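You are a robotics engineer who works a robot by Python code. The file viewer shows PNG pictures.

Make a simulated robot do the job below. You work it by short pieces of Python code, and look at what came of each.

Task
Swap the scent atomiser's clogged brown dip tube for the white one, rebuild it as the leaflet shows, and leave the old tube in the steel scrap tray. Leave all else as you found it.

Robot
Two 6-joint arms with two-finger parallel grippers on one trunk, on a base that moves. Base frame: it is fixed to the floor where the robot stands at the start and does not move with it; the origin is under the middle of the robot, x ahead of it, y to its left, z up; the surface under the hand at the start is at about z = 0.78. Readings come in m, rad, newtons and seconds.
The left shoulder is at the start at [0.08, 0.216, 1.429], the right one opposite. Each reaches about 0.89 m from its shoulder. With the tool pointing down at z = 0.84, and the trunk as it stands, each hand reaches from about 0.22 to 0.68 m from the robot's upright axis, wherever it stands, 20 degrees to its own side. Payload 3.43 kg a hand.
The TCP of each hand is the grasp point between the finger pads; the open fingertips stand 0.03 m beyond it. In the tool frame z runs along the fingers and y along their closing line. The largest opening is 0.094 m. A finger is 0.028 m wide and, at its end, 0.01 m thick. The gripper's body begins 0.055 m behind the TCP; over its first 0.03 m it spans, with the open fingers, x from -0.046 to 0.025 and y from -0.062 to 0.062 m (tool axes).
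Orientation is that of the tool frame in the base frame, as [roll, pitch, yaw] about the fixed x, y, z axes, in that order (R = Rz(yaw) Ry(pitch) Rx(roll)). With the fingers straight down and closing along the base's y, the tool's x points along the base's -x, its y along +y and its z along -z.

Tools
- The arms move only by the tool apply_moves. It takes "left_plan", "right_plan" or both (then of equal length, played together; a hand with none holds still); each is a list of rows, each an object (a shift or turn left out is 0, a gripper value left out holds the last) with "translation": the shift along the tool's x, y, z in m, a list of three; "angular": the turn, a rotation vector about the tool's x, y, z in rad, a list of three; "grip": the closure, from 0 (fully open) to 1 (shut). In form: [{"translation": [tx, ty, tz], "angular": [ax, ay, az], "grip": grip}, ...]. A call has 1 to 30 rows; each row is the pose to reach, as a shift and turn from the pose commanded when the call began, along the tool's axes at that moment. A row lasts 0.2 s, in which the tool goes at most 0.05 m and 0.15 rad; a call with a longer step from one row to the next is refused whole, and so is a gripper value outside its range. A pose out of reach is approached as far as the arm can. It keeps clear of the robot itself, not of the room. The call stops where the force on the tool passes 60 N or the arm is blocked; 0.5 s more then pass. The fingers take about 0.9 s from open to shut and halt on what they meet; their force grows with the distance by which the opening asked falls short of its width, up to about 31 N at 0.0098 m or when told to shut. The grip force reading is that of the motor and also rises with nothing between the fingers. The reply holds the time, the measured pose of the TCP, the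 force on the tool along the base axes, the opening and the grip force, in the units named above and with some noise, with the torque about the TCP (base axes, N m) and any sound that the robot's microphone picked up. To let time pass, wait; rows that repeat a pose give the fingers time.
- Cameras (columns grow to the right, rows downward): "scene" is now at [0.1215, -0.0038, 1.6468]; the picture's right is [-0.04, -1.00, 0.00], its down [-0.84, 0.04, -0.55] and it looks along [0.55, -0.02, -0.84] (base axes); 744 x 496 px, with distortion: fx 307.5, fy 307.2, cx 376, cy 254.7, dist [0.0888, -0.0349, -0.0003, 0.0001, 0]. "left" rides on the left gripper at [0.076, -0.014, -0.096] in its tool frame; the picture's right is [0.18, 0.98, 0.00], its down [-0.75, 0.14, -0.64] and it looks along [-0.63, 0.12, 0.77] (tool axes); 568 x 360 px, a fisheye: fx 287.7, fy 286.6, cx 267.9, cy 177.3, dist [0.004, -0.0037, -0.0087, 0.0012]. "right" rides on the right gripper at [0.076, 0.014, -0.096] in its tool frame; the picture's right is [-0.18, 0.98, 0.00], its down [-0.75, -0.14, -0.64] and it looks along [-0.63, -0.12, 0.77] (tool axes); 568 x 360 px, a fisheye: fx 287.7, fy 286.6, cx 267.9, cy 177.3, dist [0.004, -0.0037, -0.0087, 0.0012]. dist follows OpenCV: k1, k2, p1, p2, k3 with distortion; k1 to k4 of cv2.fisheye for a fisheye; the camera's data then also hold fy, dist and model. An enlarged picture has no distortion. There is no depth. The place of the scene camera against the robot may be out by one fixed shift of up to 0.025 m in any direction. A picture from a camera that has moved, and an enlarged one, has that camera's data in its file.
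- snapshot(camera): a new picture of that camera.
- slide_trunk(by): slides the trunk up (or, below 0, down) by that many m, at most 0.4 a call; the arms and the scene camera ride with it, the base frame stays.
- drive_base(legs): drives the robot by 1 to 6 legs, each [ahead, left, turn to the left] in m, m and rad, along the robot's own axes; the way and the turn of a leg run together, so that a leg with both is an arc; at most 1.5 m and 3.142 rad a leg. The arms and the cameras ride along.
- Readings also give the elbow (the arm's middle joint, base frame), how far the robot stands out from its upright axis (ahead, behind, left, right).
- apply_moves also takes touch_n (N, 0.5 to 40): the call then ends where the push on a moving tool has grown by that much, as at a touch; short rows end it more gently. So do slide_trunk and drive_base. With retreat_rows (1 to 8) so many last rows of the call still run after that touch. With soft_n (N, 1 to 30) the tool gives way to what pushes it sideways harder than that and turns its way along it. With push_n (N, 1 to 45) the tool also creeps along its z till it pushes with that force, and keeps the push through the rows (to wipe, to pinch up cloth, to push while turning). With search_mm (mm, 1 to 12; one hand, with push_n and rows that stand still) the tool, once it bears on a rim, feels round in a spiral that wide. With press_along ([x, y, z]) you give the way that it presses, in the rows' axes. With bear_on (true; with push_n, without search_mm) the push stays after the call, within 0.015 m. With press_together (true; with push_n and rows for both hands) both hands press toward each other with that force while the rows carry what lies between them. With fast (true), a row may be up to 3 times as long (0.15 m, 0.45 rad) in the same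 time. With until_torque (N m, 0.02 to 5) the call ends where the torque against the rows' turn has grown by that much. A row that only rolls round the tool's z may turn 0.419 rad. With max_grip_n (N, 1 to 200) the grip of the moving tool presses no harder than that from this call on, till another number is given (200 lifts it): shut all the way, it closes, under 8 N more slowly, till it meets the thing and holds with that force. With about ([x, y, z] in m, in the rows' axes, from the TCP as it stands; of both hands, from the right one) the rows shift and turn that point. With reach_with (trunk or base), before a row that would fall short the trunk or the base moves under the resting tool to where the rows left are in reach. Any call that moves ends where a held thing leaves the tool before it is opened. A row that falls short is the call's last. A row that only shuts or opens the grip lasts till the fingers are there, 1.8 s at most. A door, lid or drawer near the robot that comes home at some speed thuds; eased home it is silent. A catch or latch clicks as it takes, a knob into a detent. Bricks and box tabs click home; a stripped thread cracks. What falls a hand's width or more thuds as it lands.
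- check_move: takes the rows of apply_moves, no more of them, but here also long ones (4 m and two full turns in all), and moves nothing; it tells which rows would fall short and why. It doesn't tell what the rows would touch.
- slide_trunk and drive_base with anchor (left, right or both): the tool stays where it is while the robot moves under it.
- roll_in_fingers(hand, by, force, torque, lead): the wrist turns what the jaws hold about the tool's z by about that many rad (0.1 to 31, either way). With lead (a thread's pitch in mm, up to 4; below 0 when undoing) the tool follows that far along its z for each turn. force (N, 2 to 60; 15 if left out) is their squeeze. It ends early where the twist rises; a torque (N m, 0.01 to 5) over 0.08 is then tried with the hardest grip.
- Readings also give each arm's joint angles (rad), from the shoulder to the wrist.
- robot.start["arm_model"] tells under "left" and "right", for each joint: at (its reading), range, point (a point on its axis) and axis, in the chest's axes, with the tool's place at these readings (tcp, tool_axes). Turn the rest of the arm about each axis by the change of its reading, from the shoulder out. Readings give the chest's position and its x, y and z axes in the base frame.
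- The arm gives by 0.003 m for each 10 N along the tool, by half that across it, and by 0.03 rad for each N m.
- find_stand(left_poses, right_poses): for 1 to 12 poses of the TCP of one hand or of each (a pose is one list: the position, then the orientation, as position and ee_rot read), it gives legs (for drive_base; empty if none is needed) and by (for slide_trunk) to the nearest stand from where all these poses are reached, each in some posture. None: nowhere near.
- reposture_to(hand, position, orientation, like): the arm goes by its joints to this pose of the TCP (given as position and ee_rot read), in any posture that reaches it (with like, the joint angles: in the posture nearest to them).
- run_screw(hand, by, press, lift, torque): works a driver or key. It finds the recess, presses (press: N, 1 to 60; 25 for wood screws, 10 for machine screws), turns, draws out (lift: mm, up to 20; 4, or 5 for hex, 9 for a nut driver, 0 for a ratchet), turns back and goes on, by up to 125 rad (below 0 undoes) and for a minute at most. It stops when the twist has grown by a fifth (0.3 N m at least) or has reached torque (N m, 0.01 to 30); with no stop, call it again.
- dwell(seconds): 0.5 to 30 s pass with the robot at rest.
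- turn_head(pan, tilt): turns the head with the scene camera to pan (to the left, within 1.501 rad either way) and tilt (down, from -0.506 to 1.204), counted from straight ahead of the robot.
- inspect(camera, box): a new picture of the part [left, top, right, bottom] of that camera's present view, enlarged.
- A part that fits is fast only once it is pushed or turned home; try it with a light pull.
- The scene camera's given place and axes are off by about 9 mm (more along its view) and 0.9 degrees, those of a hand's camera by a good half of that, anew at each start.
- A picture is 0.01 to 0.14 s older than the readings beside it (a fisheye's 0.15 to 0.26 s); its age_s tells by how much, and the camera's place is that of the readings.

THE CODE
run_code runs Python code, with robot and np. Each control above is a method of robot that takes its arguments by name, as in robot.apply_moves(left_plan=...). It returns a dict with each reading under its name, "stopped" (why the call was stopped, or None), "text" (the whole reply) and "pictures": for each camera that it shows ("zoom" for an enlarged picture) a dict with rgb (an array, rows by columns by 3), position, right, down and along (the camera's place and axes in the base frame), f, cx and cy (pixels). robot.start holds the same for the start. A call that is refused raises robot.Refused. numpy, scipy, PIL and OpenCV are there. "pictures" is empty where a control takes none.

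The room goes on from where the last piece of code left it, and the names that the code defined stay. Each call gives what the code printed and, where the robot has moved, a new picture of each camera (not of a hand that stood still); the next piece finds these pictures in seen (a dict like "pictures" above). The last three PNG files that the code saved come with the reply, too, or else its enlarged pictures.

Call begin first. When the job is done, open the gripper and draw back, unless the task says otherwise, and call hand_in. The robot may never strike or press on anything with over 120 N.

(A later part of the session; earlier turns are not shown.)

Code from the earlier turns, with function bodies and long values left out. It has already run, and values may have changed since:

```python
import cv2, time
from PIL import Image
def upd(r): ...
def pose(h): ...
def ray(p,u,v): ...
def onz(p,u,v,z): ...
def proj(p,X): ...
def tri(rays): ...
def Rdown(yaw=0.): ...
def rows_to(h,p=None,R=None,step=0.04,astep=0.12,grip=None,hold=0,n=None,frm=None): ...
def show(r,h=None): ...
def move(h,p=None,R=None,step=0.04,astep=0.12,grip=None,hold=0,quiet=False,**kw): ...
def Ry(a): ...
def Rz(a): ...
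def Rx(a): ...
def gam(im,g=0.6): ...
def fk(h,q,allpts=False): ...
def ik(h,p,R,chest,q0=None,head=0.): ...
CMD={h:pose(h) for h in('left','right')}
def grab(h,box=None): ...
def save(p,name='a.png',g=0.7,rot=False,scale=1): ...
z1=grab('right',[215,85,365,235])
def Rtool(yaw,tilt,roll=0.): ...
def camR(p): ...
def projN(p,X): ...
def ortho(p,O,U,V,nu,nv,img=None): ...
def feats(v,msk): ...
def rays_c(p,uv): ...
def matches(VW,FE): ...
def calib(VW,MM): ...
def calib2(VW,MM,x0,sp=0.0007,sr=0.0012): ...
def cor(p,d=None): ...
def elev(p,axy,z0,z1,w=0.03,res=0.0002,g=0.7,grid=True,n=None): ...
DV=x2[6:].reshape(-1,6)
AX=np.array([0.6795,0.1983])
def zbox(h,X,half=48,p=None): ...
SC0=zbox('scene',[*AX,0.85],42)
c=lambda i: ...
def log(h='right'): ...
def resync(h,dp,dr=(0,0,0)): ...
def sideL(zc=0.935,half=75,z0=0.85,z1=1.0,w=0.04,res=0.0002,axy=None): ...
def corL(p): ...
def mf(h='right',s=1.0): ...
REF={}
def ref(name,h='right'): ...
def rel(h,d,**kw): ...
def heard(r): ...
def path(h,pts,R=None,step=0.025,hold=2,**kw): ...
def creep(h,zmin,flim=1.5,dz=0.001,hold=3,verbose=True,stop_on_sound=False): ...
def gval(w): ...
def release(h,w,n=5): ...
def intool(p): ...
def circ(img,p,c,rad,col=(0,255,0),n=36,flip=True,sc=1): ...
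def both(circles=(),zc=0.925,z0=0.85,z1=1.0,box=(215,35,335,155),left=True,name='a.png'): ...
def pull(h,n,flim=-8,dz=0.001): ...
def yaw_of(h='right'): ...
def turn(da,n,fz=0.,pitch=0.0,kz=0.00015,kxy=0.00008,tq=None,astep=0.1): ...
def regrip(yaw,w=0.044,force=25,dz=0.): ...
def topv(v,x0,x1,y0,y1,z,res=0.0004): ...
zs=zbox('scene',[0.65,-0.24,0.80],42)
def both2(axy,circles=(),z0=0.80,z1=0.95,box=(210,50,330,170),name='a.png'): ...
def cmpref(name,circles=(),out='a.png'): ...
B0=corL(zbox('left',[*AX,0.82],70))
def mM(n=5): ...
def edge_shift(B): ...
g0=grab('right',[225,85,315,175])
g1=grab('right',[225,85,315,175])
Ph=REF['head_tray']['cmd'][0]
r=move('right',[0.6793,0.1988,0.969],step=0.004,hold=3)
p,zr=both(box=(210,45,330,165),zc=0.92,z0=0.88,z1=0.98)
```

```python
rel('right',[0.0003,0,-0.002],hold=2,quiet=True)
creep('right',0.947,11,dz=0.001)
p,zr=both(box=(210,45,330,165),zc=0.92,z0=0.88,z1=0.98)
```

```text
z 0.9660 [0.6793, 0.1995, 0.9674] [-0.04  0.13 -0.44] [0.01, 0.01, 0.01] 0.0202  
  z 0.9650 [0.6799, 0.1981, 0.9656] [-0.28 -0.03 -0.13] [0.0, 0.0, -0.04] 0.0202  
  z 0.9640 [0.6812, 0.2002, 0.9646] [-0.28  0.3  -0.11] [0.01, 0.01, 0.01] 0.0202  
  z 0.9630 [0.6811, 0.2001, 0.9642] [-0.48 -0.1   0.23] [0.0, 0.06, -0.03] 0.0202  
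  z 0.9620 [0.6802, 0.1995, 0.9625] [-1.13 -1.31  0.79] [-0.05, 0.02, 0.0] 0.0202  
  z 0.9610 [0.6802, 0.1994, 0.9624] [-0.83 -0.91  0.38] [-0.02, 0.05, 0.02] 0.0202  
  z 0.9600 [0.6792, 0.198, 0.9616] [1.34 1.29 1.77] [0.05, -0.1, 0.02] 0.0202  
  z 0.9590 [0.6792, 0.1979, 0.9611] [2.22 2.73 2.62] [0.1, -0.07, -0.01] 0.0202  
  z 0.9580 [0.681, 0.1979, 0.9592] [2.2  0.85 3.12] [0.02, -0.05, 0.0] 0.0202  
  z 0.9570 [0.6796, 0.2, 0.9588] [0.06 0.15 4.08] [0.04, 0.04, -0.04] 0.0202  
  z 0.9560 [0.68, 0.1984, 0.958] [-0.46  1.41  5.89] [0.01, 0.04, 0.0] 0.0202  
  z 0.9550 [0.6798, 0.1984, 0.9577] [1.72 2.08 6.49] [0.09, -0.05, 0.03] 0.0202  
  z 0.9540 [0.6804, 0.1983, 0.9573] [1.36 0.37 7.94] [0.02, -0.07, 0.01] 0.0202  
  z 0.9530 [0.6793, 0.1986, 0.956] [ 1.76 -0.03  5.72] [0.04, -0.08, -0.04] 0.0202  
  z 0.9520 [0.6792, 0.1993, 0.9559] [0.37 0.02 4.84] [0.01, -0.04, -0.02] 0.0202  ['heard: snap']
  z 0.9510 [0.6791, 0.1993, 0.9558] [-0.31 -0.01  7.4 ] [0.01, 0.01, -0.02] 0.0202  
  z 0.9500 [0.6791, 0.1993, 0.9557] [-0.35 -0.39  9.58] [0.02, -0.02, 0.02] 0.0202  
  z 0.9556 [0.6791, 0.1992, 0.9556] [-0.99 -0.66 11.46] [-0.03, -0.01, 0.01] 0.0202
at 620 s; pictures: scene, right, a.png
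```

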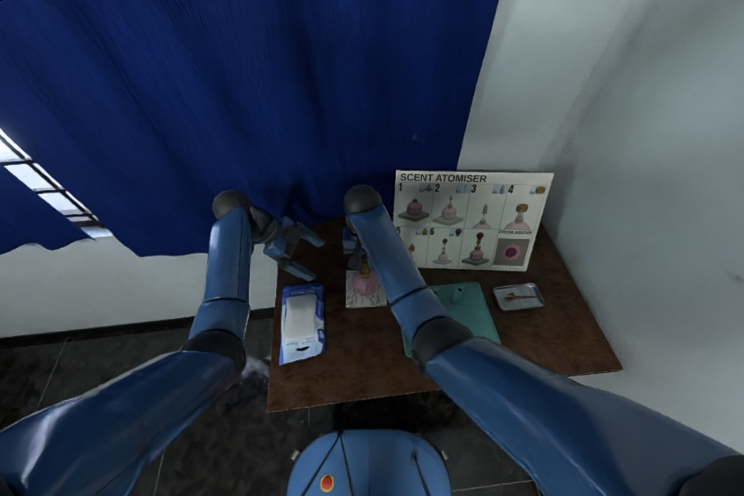

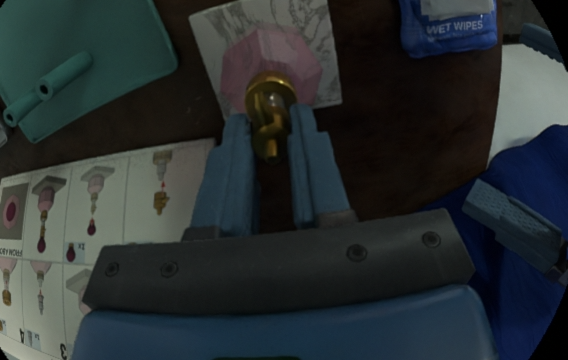

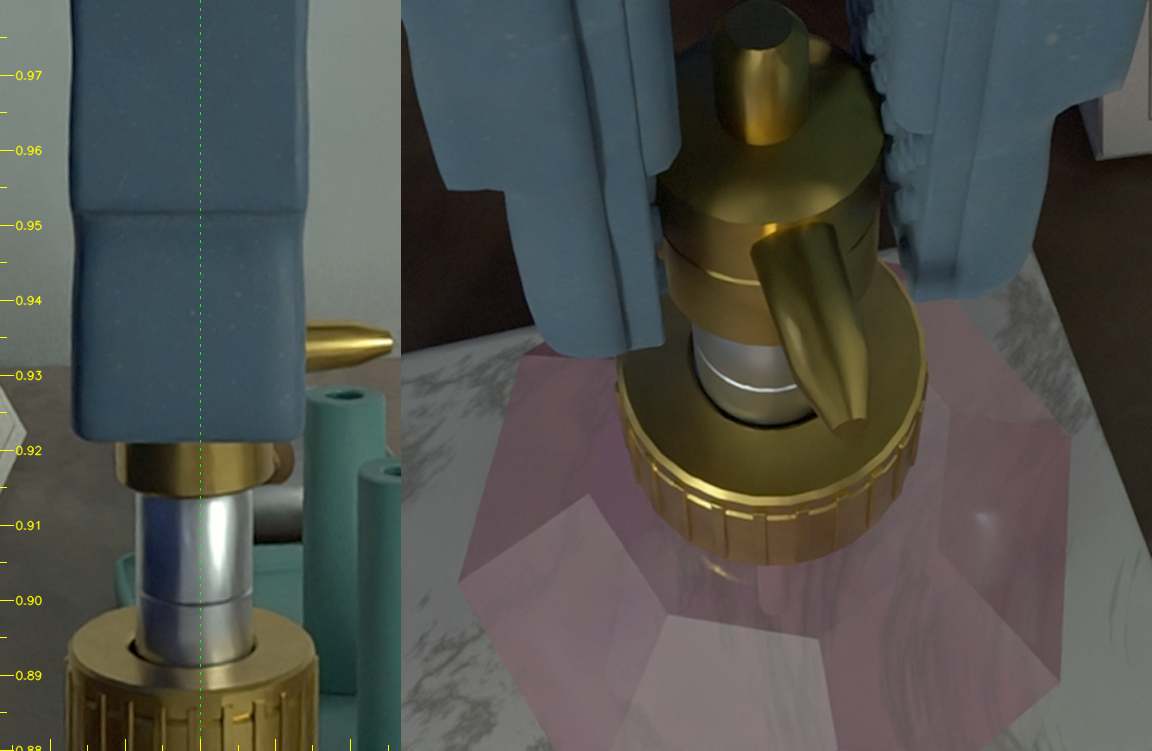

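```python
CMD['right']=(np.array([0.6796,0.1988,0.949]),Rdown(0))
r=move('right',[0.6796,0.1988,0.9525],step=0.002,hold=3);print(r['right_mean force'])
pull('right',4,-2.0,0.0006)
r=move('right',[0.6796,0.1988,0.953],hold=3);print(r['right_mean force']);heard(r)
release('right',0.034)
r=move('right',[*CMD['right'][0][:2],0.998],step=0.008,hold=2);heard(r);log()
im,p=sideL(zc=0.92)
Image.fromarray(np.hstack([elev(q,AX,0.88,0.955,w=0.03,res=0.0001)[0] for q in (REF['bulb']['left'],p)])).save('a.png')
```

```text
right p [0.6792 0.1992 0.9556] rpy [ 3.14  -0.001  3.14 ] F [0.5, 0.2, 4.0] M [0.04, -0.08, 0.02] open 0.0202 gf 24.6
[0.21, 0.52, 3.24]
  z 0.9531 [0.6792, 0.1992, 0.9556] [0.29, 0.63, 1.34] 0.0202  
  z 0.9537 [0.6792, 0.1992, 0.9556] [-0.49, -0.09, 0.7] 0.0202  
  z 0.9543 [0.6792, 0.1992, 0.9556] [-0.81, 0.06, 1.24] 0.0202  
  z 0.9549 [0.6792, 0.1992, 0.9556] [-0.42, -0.16, -1.62] 0.0202  
right p [0.6792 0.1992 0.9556] rpy [ 3.141 -0.002  3.139] F [-1.5, -0.7, 2.3] M [-0.03, 0.03, -0.02] open 0.0202 gf 24.6
[-1.63, -0.38, 2.24]
right p [0.6812 0.1994 0.9533] rpy [ 3.141 -0.004  3.137] F [0.7, 0.6, -0.5] M [0.02, -0.01, 0.0] open 0.0341 gf 0.1
right p [0.6786 0.2    0.9987] rpy [ 3.141 -0.004  3.137] F [0.4, 0.6, 0.0] M [0.0, -0.02, 0.0] open 0.0338 gf 0.0
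  meas [-1.   1.2  0.7] [ 0.6  4.  -4.6] | fk [0.8 1.5 0.4] [ 0.8  2.7 -3.1] | cam [-0.4  0.7 -0.1] [-0.2  2.7 -2.8]
at 630 s; pictures: scene, right, a.png
```

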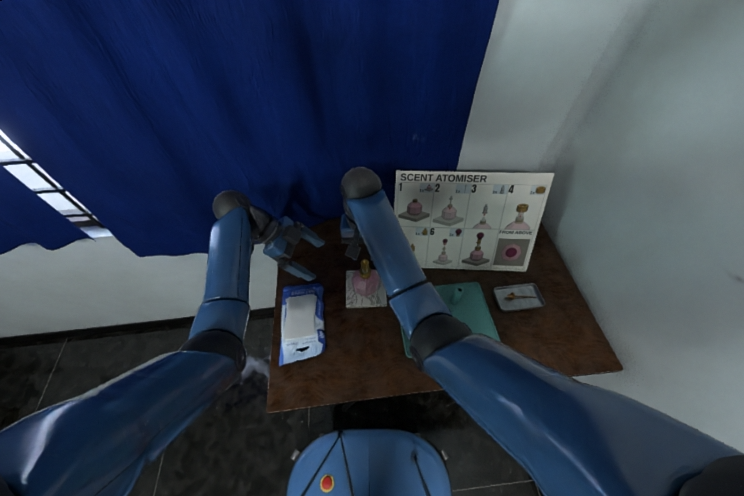

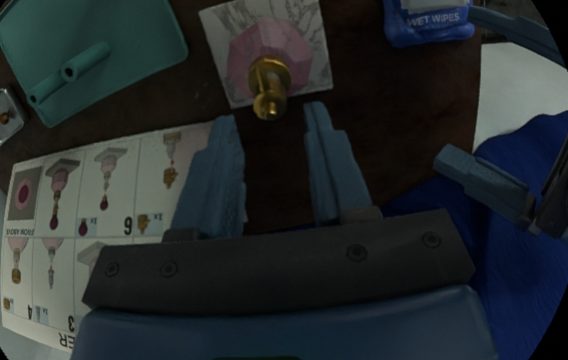

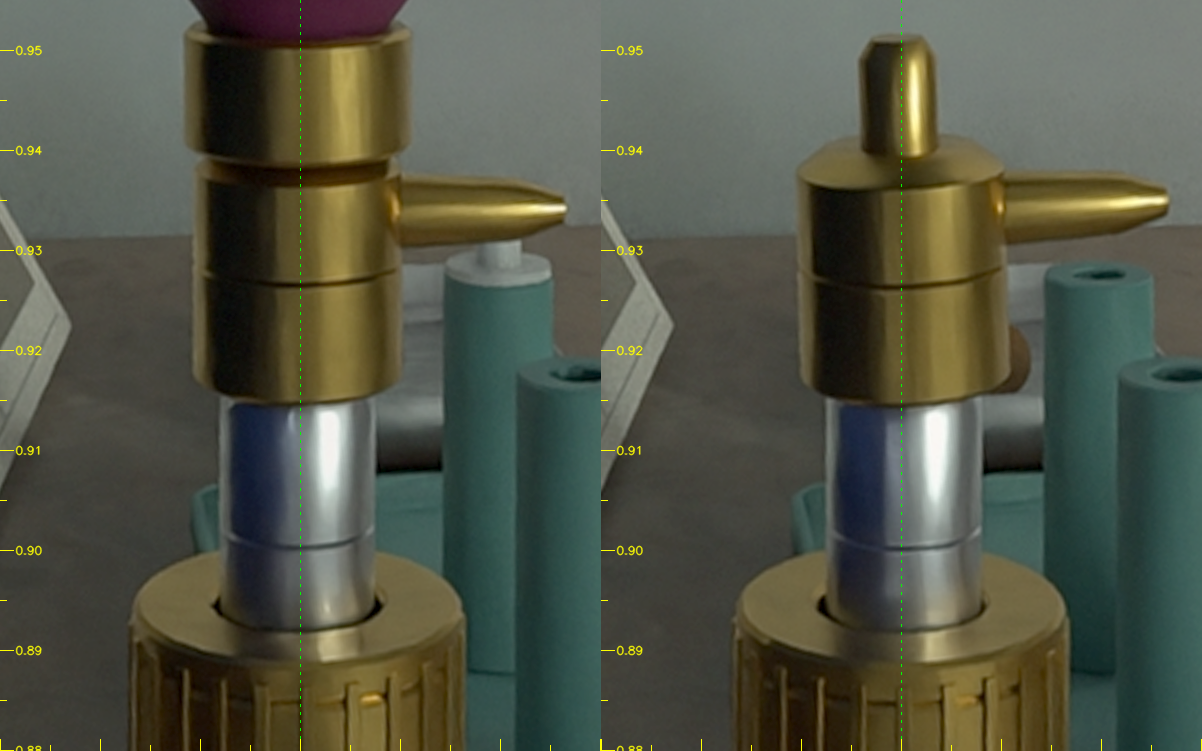

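```python
r=move('right',[0.6793,0.1988,0.992],grip=0.985,hold=5,max_grip_n=15)
r=move('right',[0.6793,0.1988,0.985],step=0.003,hold=2)
def creep2(zmin,flim,dz=0.001):
    h='right'
    while CMD[h][0][2]>zmin+1e-6:
        want=(CMD[h][0]+[0,0,-dz],CMD[h][1])
        r=rel(h,[0,0,-dz],hold=3,quiet=True)
        if not r['stopped']: CMD[h]=want
        F=np.array(r[h+'_mean force']);hs=[l for l in r['text'].split('\n') if l.startswith('heard')]
        print('  z %.4f'%CMD[h][0][2],r[h+'_position'],F,r[h+'_moment'],r[h+'_opening'],r['stopped'] or '',hs or '')
        if r['stopped'] or F[2]>flim: return F
creep2(0.974,8)
want=(CMD['right'][0]+[-0.0007,0,0],CMD['right'][1]);r=rel('right',[-0.0007,0,0],hold=3);CMD['right']=want;heard(r);print(r['right_mean force'])
im,p1=sideL(zc=0.92)
r=move('right',[*CMD['right'][0][:2],0.998],step=0.004,hold=2);heard(r)
im,p=sideL(zc=0.92)
Image.fromarray(np.hstack([elev(q,AX,0.88,0.955,w=0.03,res=0.0001)[0] for q in (p1,p)])).save('a.png')
```

```text
right p [0.6795 0.1987 0.9916] rpy [-3.14  -0.004  3.139] F [0.1, 0.1, 0.0] M [0.02, -0.03, 0.0] open 0.0 gf 24.4
right p [0.6806 0.1984 0.9839] rpy [-3.14  -0.004  3.139] F [-0.4, 0.6, 0.2] M [0.02, -0.01, 0.01] open 0.0 gf 24.6
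  z 0.9840 [0.6811, 0.1983, 0.9835] [ 0.1  -0.31  0.04] [-0.02, 0.01, 0.0] 0.0  
  z 0.9830 [0.6793, 0.1979, 0.9843] [ 0.21 -0.1  -0.04] [-0.01, 0.01, 0.0] 0.0  
  z 0.9820 [0.6801, 0.1975, 0.9825] [ 0.21 -0.03 -0.01] [0.02, 0.0, 0.02] 0.0  
  z 0.9810 [0.6795, 0.1989, 0.9822] [-0.08  0.04 -0.29] [0.01, 0.03, 0.0] 0.0  
  z 0.9800 [0.6798, 0.1998, 0.9807] [ 0.13 -0.12  0.29] [-0.02, -0.01, -0.02] 0.0  
  z 0.9790 [0.6794, 0.1998, 0.9802] [-0.3  -0.15  0.47] [0.0, 0.04, 0.01] 0.0  
  z 0.9780 [0.6798, 0.1998, 0.9798] [ 0.04 -0.07  0.  ] [-0.01, -0.03, 0.05] 0.0  
  z 0.9770 [0.68, 0.2008, 0.9777] [-0.02  0.14  0.17] [0.0, 0.0, 0.02] 0.0  
  z 0.9760 [0.6799, 0.2008, 0.9776] [-0.92 -0.27  4.27] [-0.03, 0.06, -0.03] 0.0  
  z 0.9750 [0.6799, 0.2005, 0.9775] [-1.12  0.66  6.01] [0.01, 0.04, 0.0] 0.0  
  z 0.9740 [0.6797, 0.2006, 0.9775] [-1.71 -0.5  10.19] [-0.02, 0.08, -0.02] 0.0  
right p [0.6797 0.2006 0.9775] rpy [3.141 0.    3.139] F [-1.8, -0.5, 10.4] M [-0.04, 0.05, 0.0] open 0.0 gf 24.2
[-1.58, -0.88, 10.36]
right p [0.68   0.2006 0.9987] rpy [ 3.141 -0.002  3.139] F [-0.2, 0.1, 0.2] M [0.0, -0.01, 0.0] open 0.0 gf 24.0
at 645 s; pictures: scene, right, a.png
```

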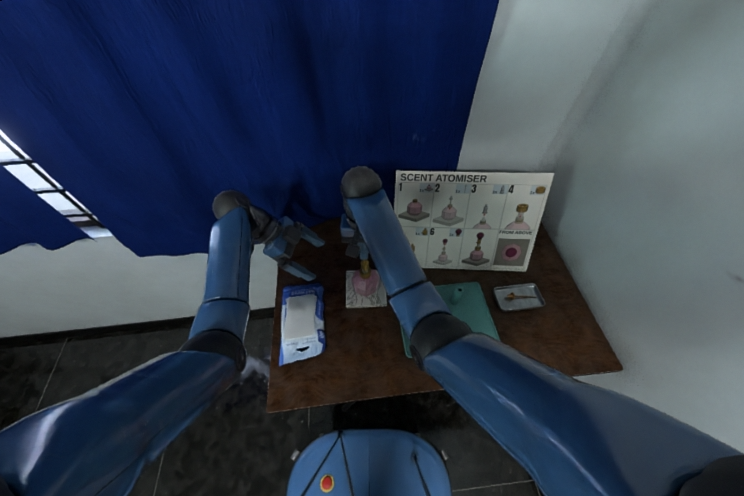

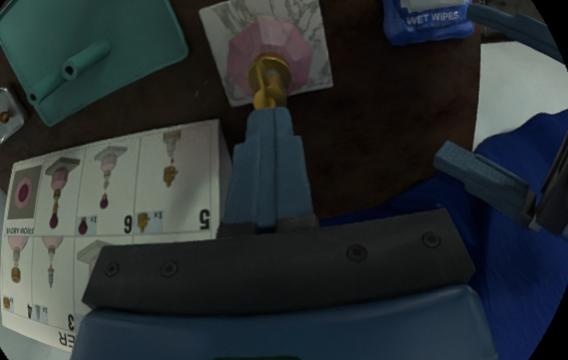

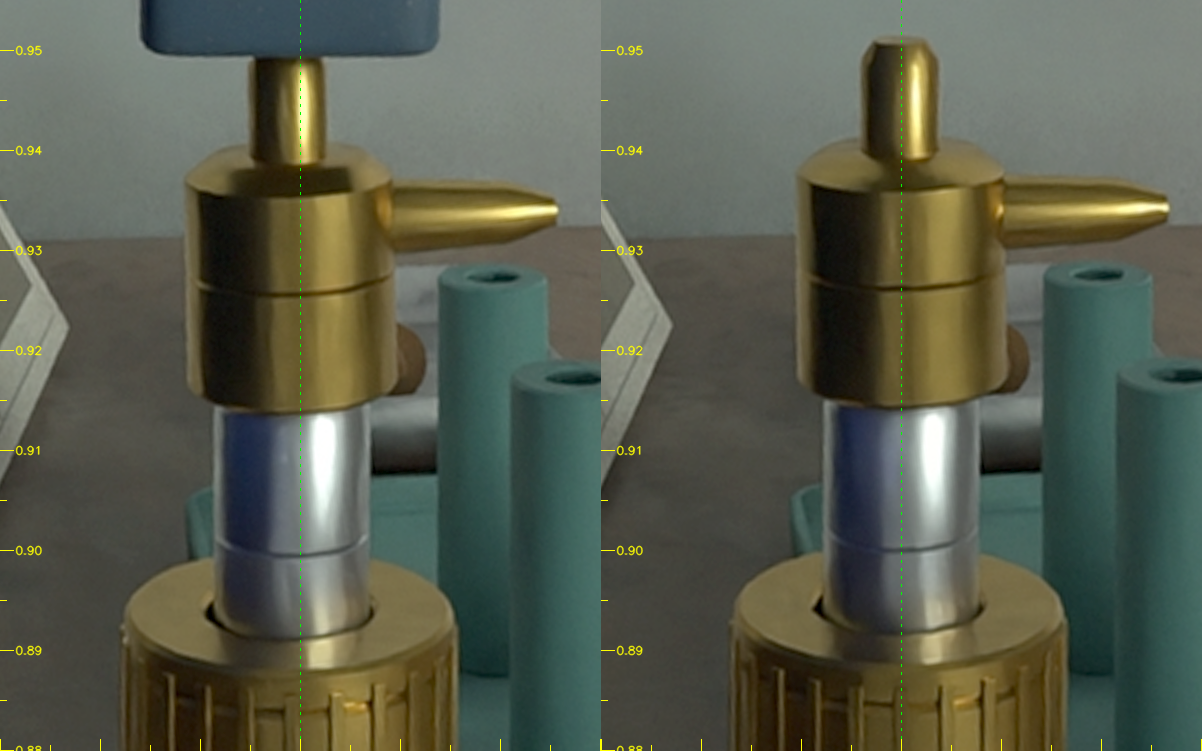

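```python
Pb=REF['bulb_tray']['cmd'][0];print(Pb)
r=move('right',grip=gval(0.058),hold=3,quiet=True)
r=path('right',[[0.665,0.12,0.998],[0.60,0.08,0.955],[*Pb[:2],0.90],[*Pb[:2],0.885]],hold=1)
r=move('right',Pb+[0.001,0,0.0005],step=0.008,hold=3);log()
zr=grab('right',[200,20,340,160])
cmpref('bulb_tray',[(0.048,0.0112)])
```

```text
[0.535 0.055 0.835]
right p [0.5353 0.0583 0.8852] rpy [ 3.141 -0.003  3.139] F [0.1, 0.3, 1.2] M [-0.02, -0.02, -0.01] open 0.0576 gf 0.0
right p [0.5365 0.0543 0.8364] rpy [ 3.141 -0.003  3.139] F [-0.1, 0.0, 0.1] M [-0.04, -0.01, 0.02] open 0.0576 gf 0.0
  meas [ 0.5 -0.7  0.9] [ 0.6  3.  -2.6] | fk [ 0.9 -0.6  2.4] [-0.5  1.8 -2.7] | cam [ 1.4 -1.3  0.6] [-0.6  3.2 -1.3]
at 652 s; pictures: scene, right, a.png
```

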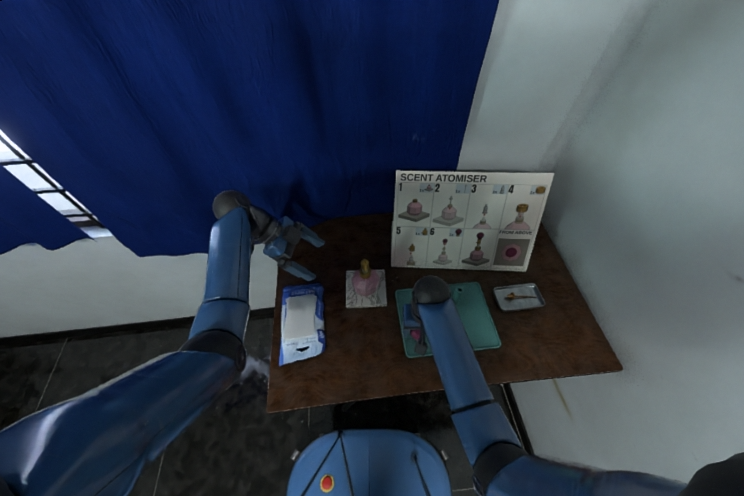

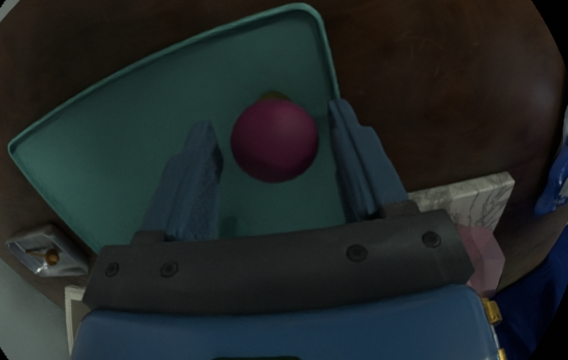

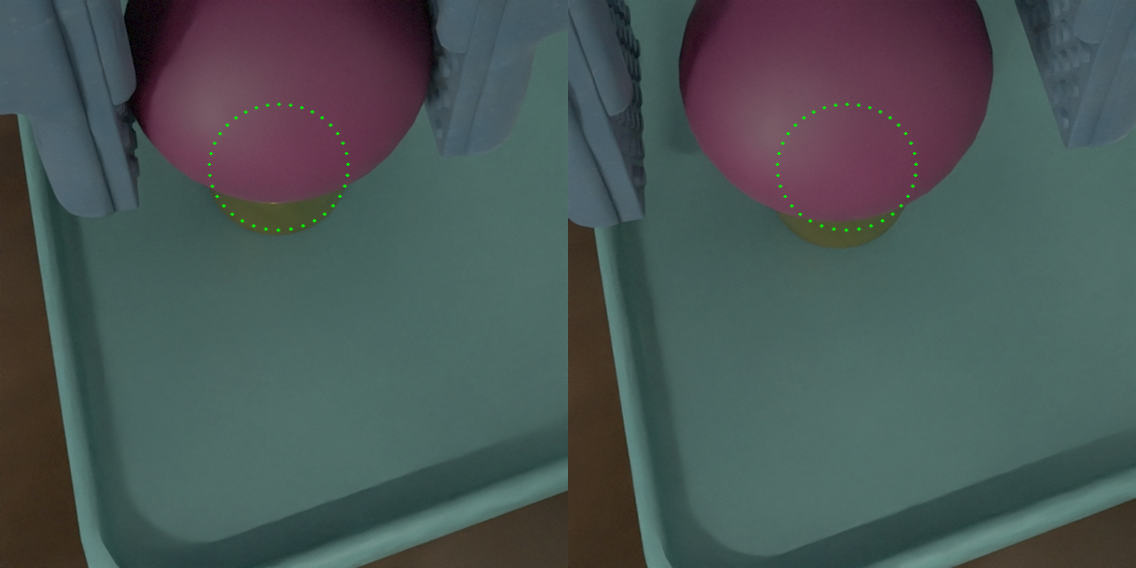

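```python
rel('right',[-0.0016,0.0008,-0.0003],hold=3,quiet=True)
r=move('right',grip=gval(0.048),hold=2,quiet=True)
r=move('right',grip=1.0,hold=6,max_grip_n=14);heard(r)
cmpref('bulb_tray',[(0.048,0.0112)],'b.png')
r=rel('right',[0,0,0.02],step=0.005,hold=0,quiet=True)
r=path('right',[[*Pb[:2],0.89],[0.60,0.08,0.96],[0.665,0.12,1.015],[0.6793,0.1988,1.018]],hold=1)
r=move('right',[0.6793,0.1988,1.005],step=0.004,hold=3);log()
p,zr=both(box=(210,35,330,155),zc=0.94,z0=0.90,z1=1.0)
```

```text
right p [0.5357 0.0571 0.8357] rpy [ 3.141 -0.004  3.139] F [0.8, -0.2, 0.0] M [0.0, 0.04, 0.02] open 0.0407 gf 14.6
right p [0.6808 0.2    1.0167] rpy [-3.141  0.003  3.138] F [0.2, 0.4, -0.4] M [-0.01, 0.0, 0.02] open 0.0407 gf 14.6
right p [0.6808 0.199  1.0066] rpy [-3.14   0.001  3.14 ] F [0.2, 0.8, -0.6] M [-0.01, -0.02, 0.0] open 0.0407 gf 15.6
  meas [1.5 0.2 1.6] [-1.6 -1.  -1.6] | fk [1.9 1.2 2.4] [-0.9 -2.6 -2.4] | cam [1.6 0.3 1.1] [-2.8 -1.4 -3. ]
at 662 s; pictures: scene, right, b.png, a.png
```

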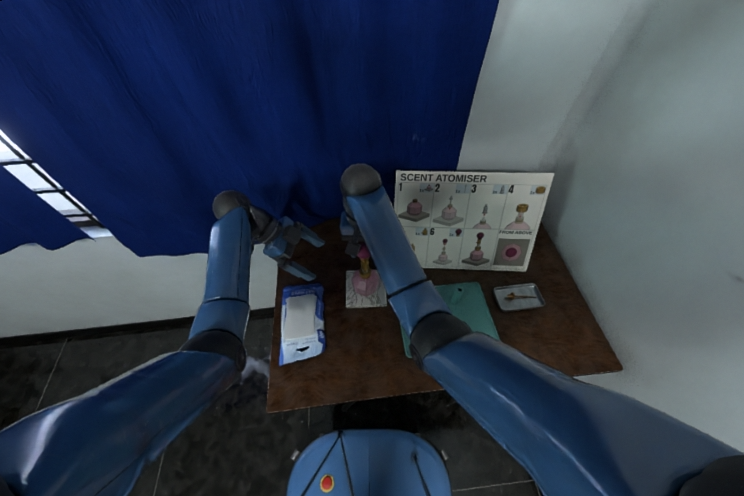

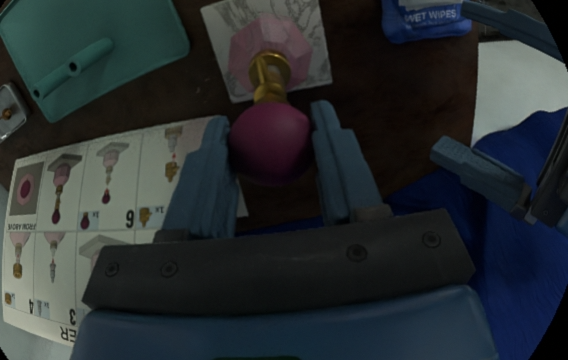

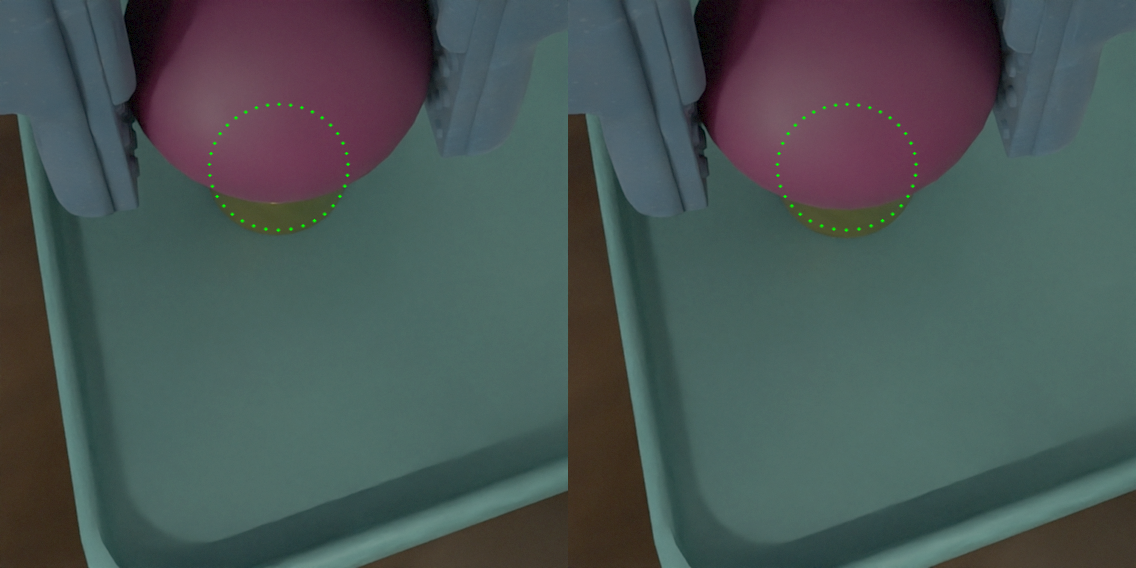

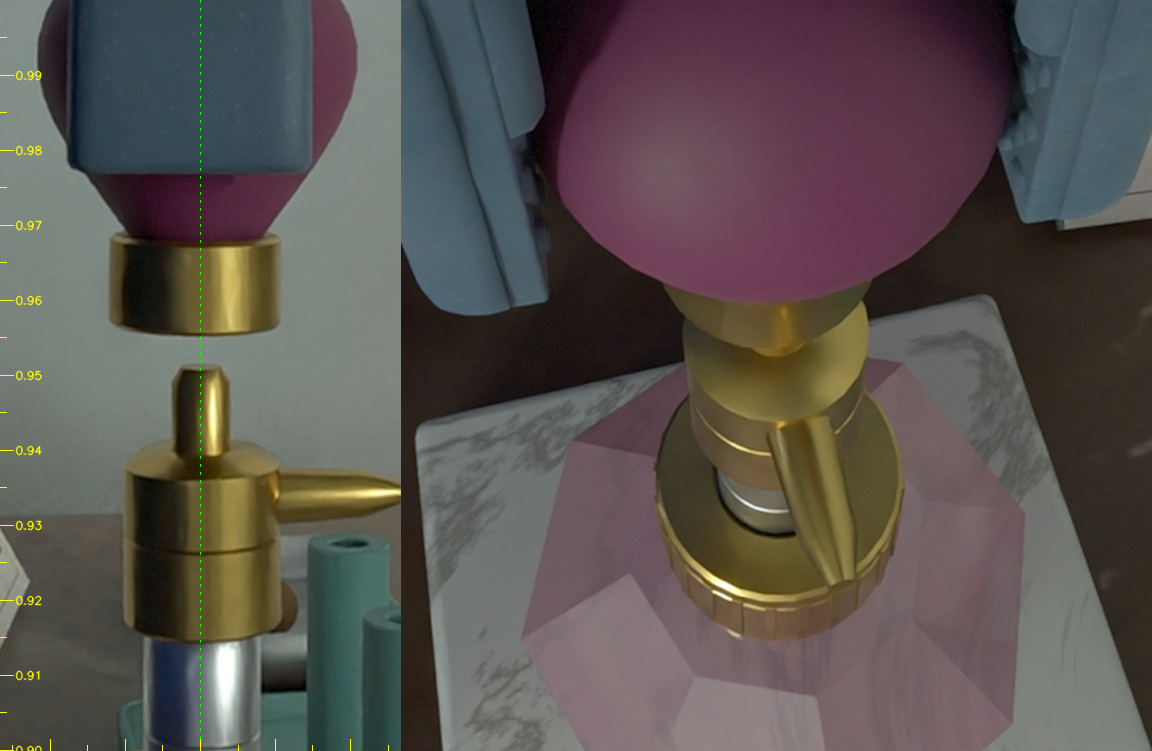

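```python
rel('right',[-0.0005,-0.0006,-0.0025],hold=3,quiet=True)
p,zr=both(box=(210,35,330,155),zc=0.94,z0=0.90,z1=1.0)
```

```text
at 663 s; pictures: scene, right, a.png
```

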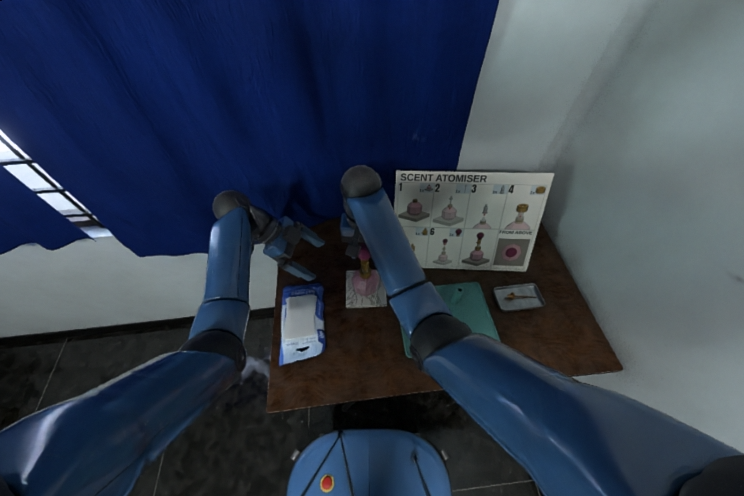

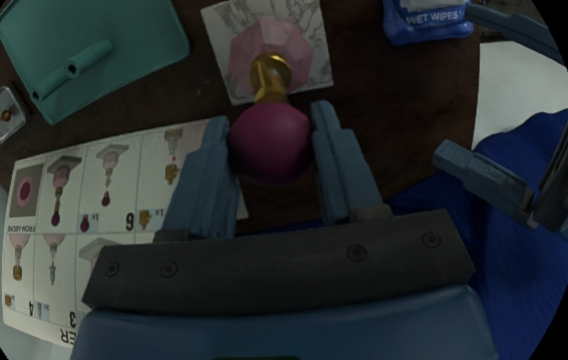

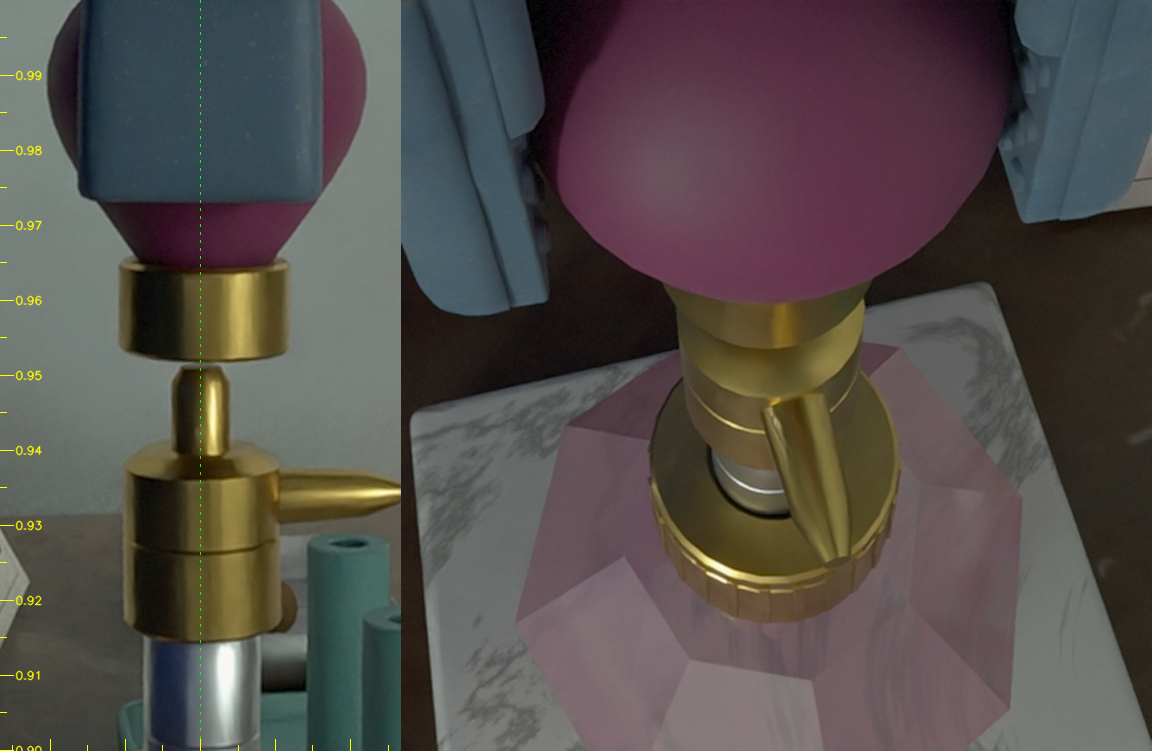

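```python
F=creep2(0.993,6)
p,zr=both(box=(210,35,330,155),zc=0.94,z0=0.90,z1=1.0,name='b.png')
if F is None: creep2(0.983,9)
p,zr=both(box=(210,35,330,155),zc=0.94,z0=0.90,z1=1.0)
```

```text
z 1.0015 [0.6796, 0.1981, 1.0025] [ 0.07 -0.11  0.04] [0.0, 0.0, -0.01] 0.0407  
  z 1.0005 [0.6796, 0.1984, 1.0008] [-0.02  0.2  -0.01] [-0.01, 0.01, 0.03] 0.0407  
  z 0.9995 [0.6793, 0.1986, 1.0003] [ 0.18 -0.1  -0.25] [0.0, 0.02, 0.02] 0.0407  
  z 0.9985 [0.6791, 0.198, 0.9997] [ 0.4  -0.32  0.41] [0.02, 0.01, -0.02] 0.0407  
  z 0.9975 [0.6796, 0.1987, 0.9975] [ 0.57 -0.04 -0.25] [0.03, 0.01, -0.04] 0.0407  
  z 0.9965 [0.6803, 0.1975, 0.997] [ 0.22  0.16 -0.44] [-0.03, 0.02, 0.0] 0.0407  
  z 0.9955 [0.6801, 0.1989, 0.9956] [ 0.39 -0.18 -0.28] [-0.04, -0.05, 0.02] 0.0407  
  z 0.9945 [0.6804, 0.1989, 0.9952] [0.08 0.   0.15] [0.01, 0.03, 0.0] 0.0407  
  z 0.9935 [0.6781, 0.1996, 0.993] [1.08 0.09 0.37] [0.0, -0.08, 0.02] 0.0407  
  z 0.9925 [0.6794, 0.1983, 0.9921] [1.65 0.45 0.79] [0.03, -0.07, -0.02] 0.0407  
  z 0.9915 [0.6793, 0.1983, 0.9919] [1.68 0.58 0.81] [0.04, -0.08, 0.0] 0.0407  
  z 0.9905 [0.6796, 0.1978, 0.9912] [ 0.43 -0.1  -0.16] [-0.01, -0.02, -0.01] 0.0407  
  z 0.9895 [0.6796, 0.1975, 0.991] [0.55 0.73 0.16] [0.04, -0.04, 0.0] 0.0407  
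  z 0.9885 [0.6781, 0.1989, 0.991] [1.71 0.48 2.05] [0.03, -0.09, -0.05] 0.0407  ['heard: snap']
  z 0.9875 [0.6779, 0.199, 0.991] [ 1.99 -0.15  3.61] [0.03, -0.1, -0.02] 0.0407  
  z 0.9865 [0.678, 0.1991, 0.991] [0.67 0.01 5.75] [-0.01, -0.03, -0.03] 0.0407  
  z 0.9855 [0.678, 0.1991, 0.991] [ 0.15 -0.56  7.73] [-0.05, 0.03, -0.01] 0.0407  
  z 0.9845 [0.678, 0.1991, 0.991] [ 0.19 -0.19  9.67] [-0.07, 0.02, -0.02] 0.0407
at 679 s; pictures: scene, right, b.png, a.png
```

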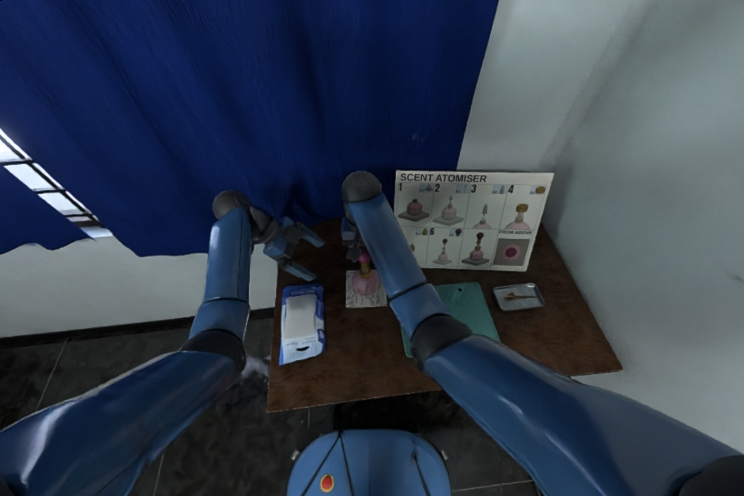

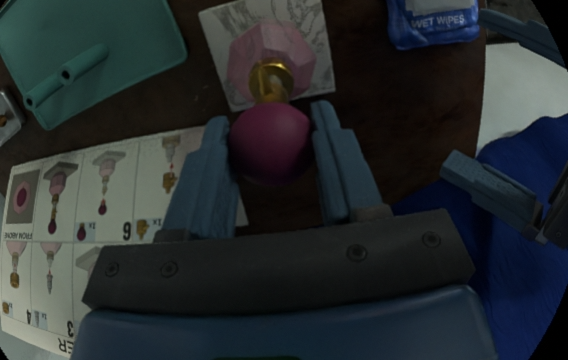

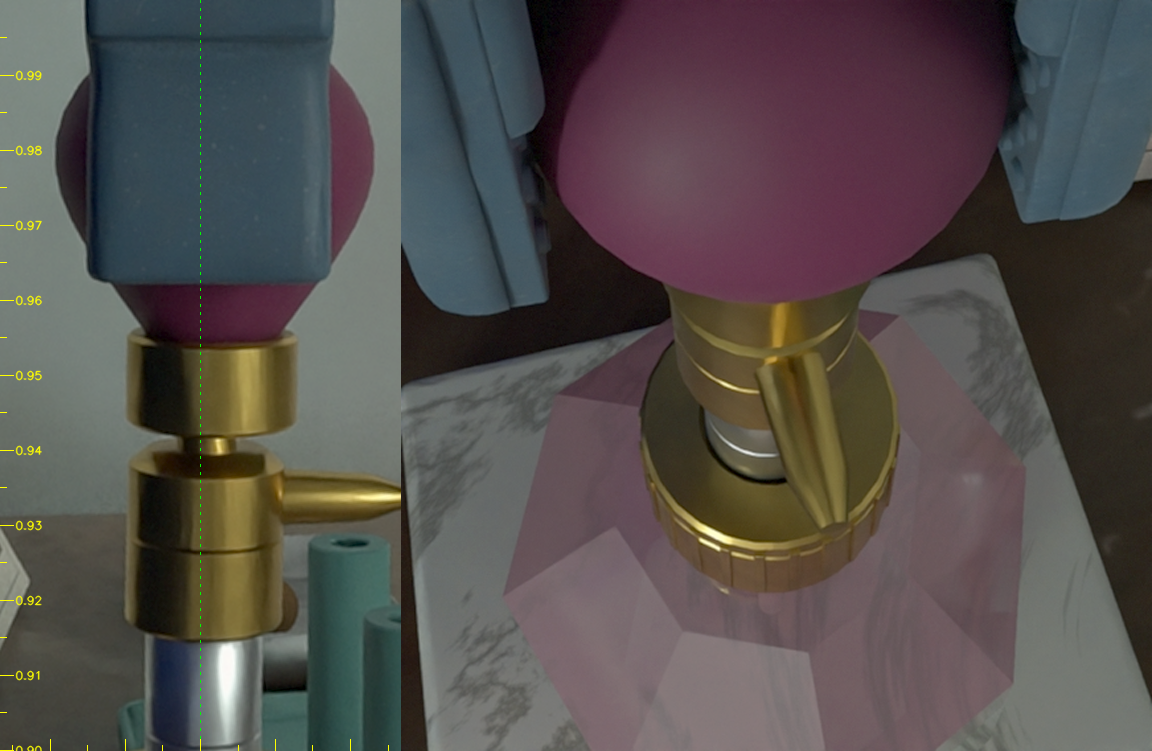

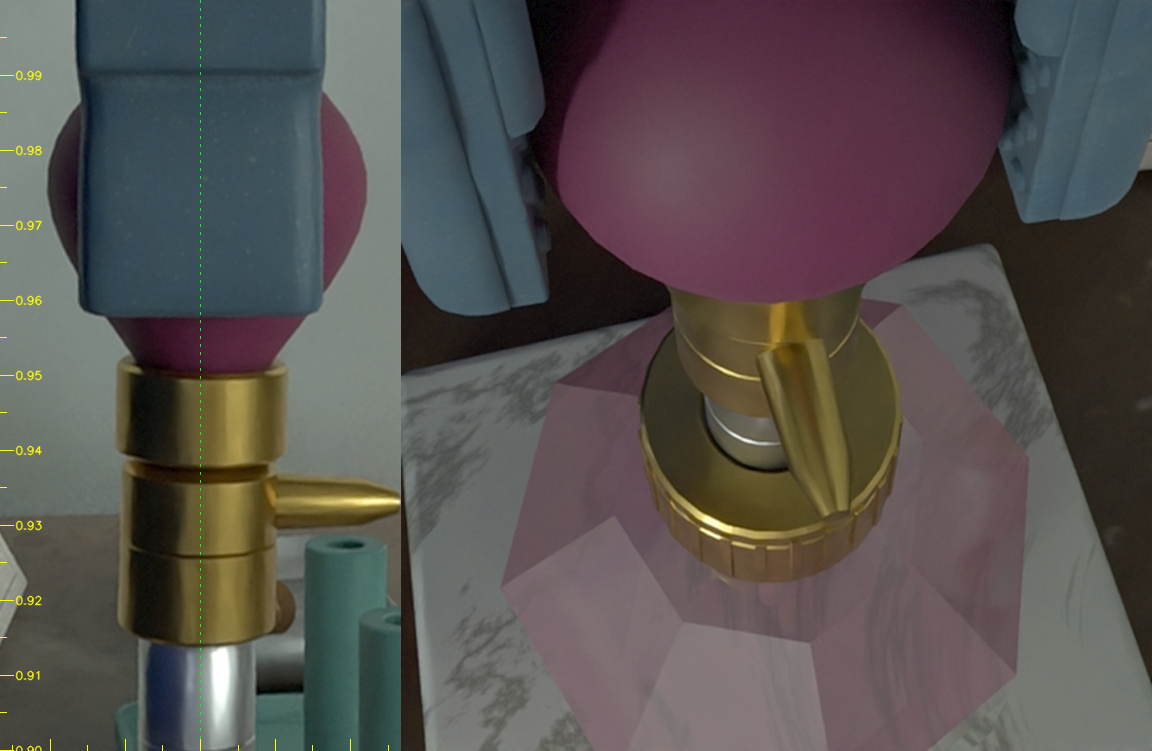

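```python
def relk(d):
    want=(CMD['right'][0]+np.array(d),CMD['right'][1]);r=rel('right',d,hold=3,quiet=True)
    if not r['stopped']: CMD['right']=want
    print(CMD['right'][0],r['right_mean force'],r['stopped'] or '');heard(r);return r
relk([0.0007,0,0.0015]);relk([0,0,0.0025])
for i in range(5):
    r=relk([0,0,0.0005])
    if r['right_mean force'][2]<-1.0: break
relk([0,0,-0.0012])
release('right',0.062)
r=move('right',[*CMD['right'][0][:2],1.038],step=0.008,hold=2);heard(r)
im,p=sideL(zc=0.94)
Image.fromarray(np.hstack([elev(q,AX,0.86,1.0,w=0.035,res=0.00015)[0] for q in (REF['bulb']['left'],p)])).save('a.png')
```

```text
[0.6795 0.1982 0.986 ] [-1.0, -0.21, 7.64] 
[0.6795 0.1982 0.9885] [-0.87, 0.07, 3.79] 
[0.6795 0.1982 0.989 ] [-1.41, 0.11, 1.68] 
[0.6795 0.1982 0.9895] [-0.91, 0.08, -1.73] 
[0.6795 0.1982 0.9883] [-0.97, -0.17, 1.85] 
right p [0.6802 0.2    0.9882] rpy [-3.141  0.     3.137] F [-0.1, 0.5, -0.3] M [0.02, -0.03, 0.03] open 0.0616 gf 0.1
right p [0.6804 0.1992 1.0383] rpy [-3.141  0.     3.138] F [0.0, 0.3, -0.4] M [0.0, 0.03, 0.01] open 0.0616 gf 0.0
at 688 s; pictures: scene, right, a.png
```

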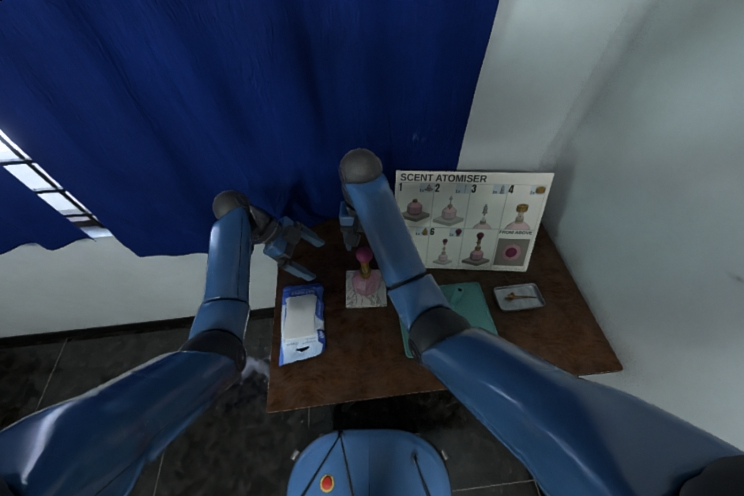

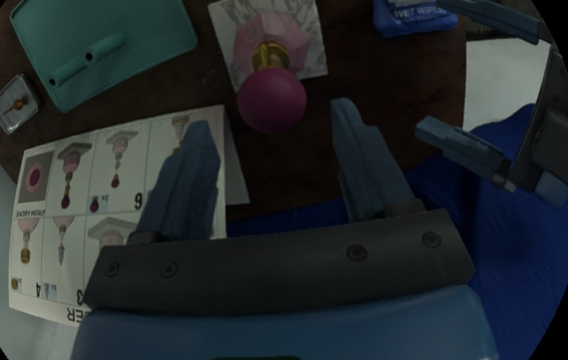

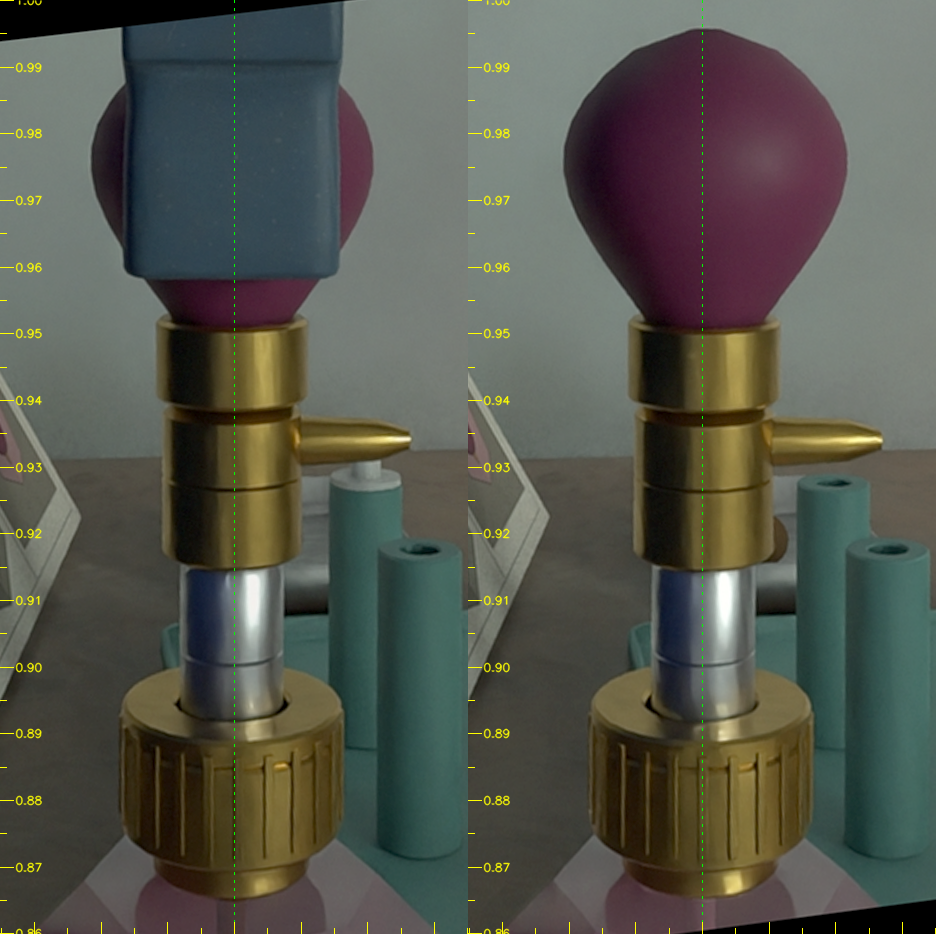

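```python
r=path('right',[[0.63,0.11,1.045]],Rtool(0.1,0.25),step=0.012,hold=0)
r=move('right',grip=0,hold=2,quiet=True)
r=path('right',[[0.56,0.12,1.01],[0.5624,0.1504,0.9691]],Rtool(0.35,0.6),step=0.012,hold=3)
zf=grab('right',[215,85,365,235])
Image.fromarray(np.hstack([elev(cor(z1,DV[0]),AX,0.85,1.0,w=0.04)[0],elev(zf,AX,0.85,1.0,w=0.04)[0]])).save('a.png')
r=path('right',[[0.50,0.02,1.01],[0.47,-0.12,1.03]],Rtool(0.0,0.75),step=0.02,hold=1)
RLh=Rtool(-0.3,0.7)
r=path('left',[[0.63,0.44,1.0],[0.53,0.48,1.02]],RLh,step=0.012,hold=1)
upd(robot.dwell(seconds=2))
zs=zbox('scene',[*AX,0.85],42)
Image.fromarray(np.hstack([gam(SC0['rgb']),gam(zs['rgb'])])).save('b.png')
zt_=grab('scene',[270,225,560,400]);save(zt_,'c.png',scale=1.5)
```

```text
right p [0.63   0.1127 1.0463] rpy [-3.139  0.251 -3.042] F [0.0, 0.3, 0.5] M [0.0, 0.0, 0.01] open 0.0616 gf 0.0
right p [0.5634 0.1523 0.9707] rpy [-3.14   0.597 -2.795] F [-0.2, 0.1, -0.2] M [0.0, -0.04, 0.0] open 0.0935 gf 0.1
right hand would fall short: row 14, 15, 16, 17 (row 14: the arm would meet the robot's body; short by 0.021 m and 0.017 rad; no clear posture reaches the last pose from here; it does with the base -0.071 m ahead and 0.071 to the left; it does with the tool turned by [-0.192, 0.0, -0.175] rad about the base axes; with reach_with the robot looks for a place from which the rows are in reach)
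Traceback (most recent call last):
  File "code86", line 7, in <module>
    r=path('right',[[0.50,0.02,1.01],[0.47,-0.12,1.03]],Rtool(0.0,0.75),step=0.02,hold=1)
  File "code26", line 15, in path
    if 'short' in c: print(c); raise RuntimeError('short')
                               ^^^^^^^^^^^^^^^^^^^^^^^^^^^
RuntimeError: short
at 695 s; pictures: scene, right, a.png
```

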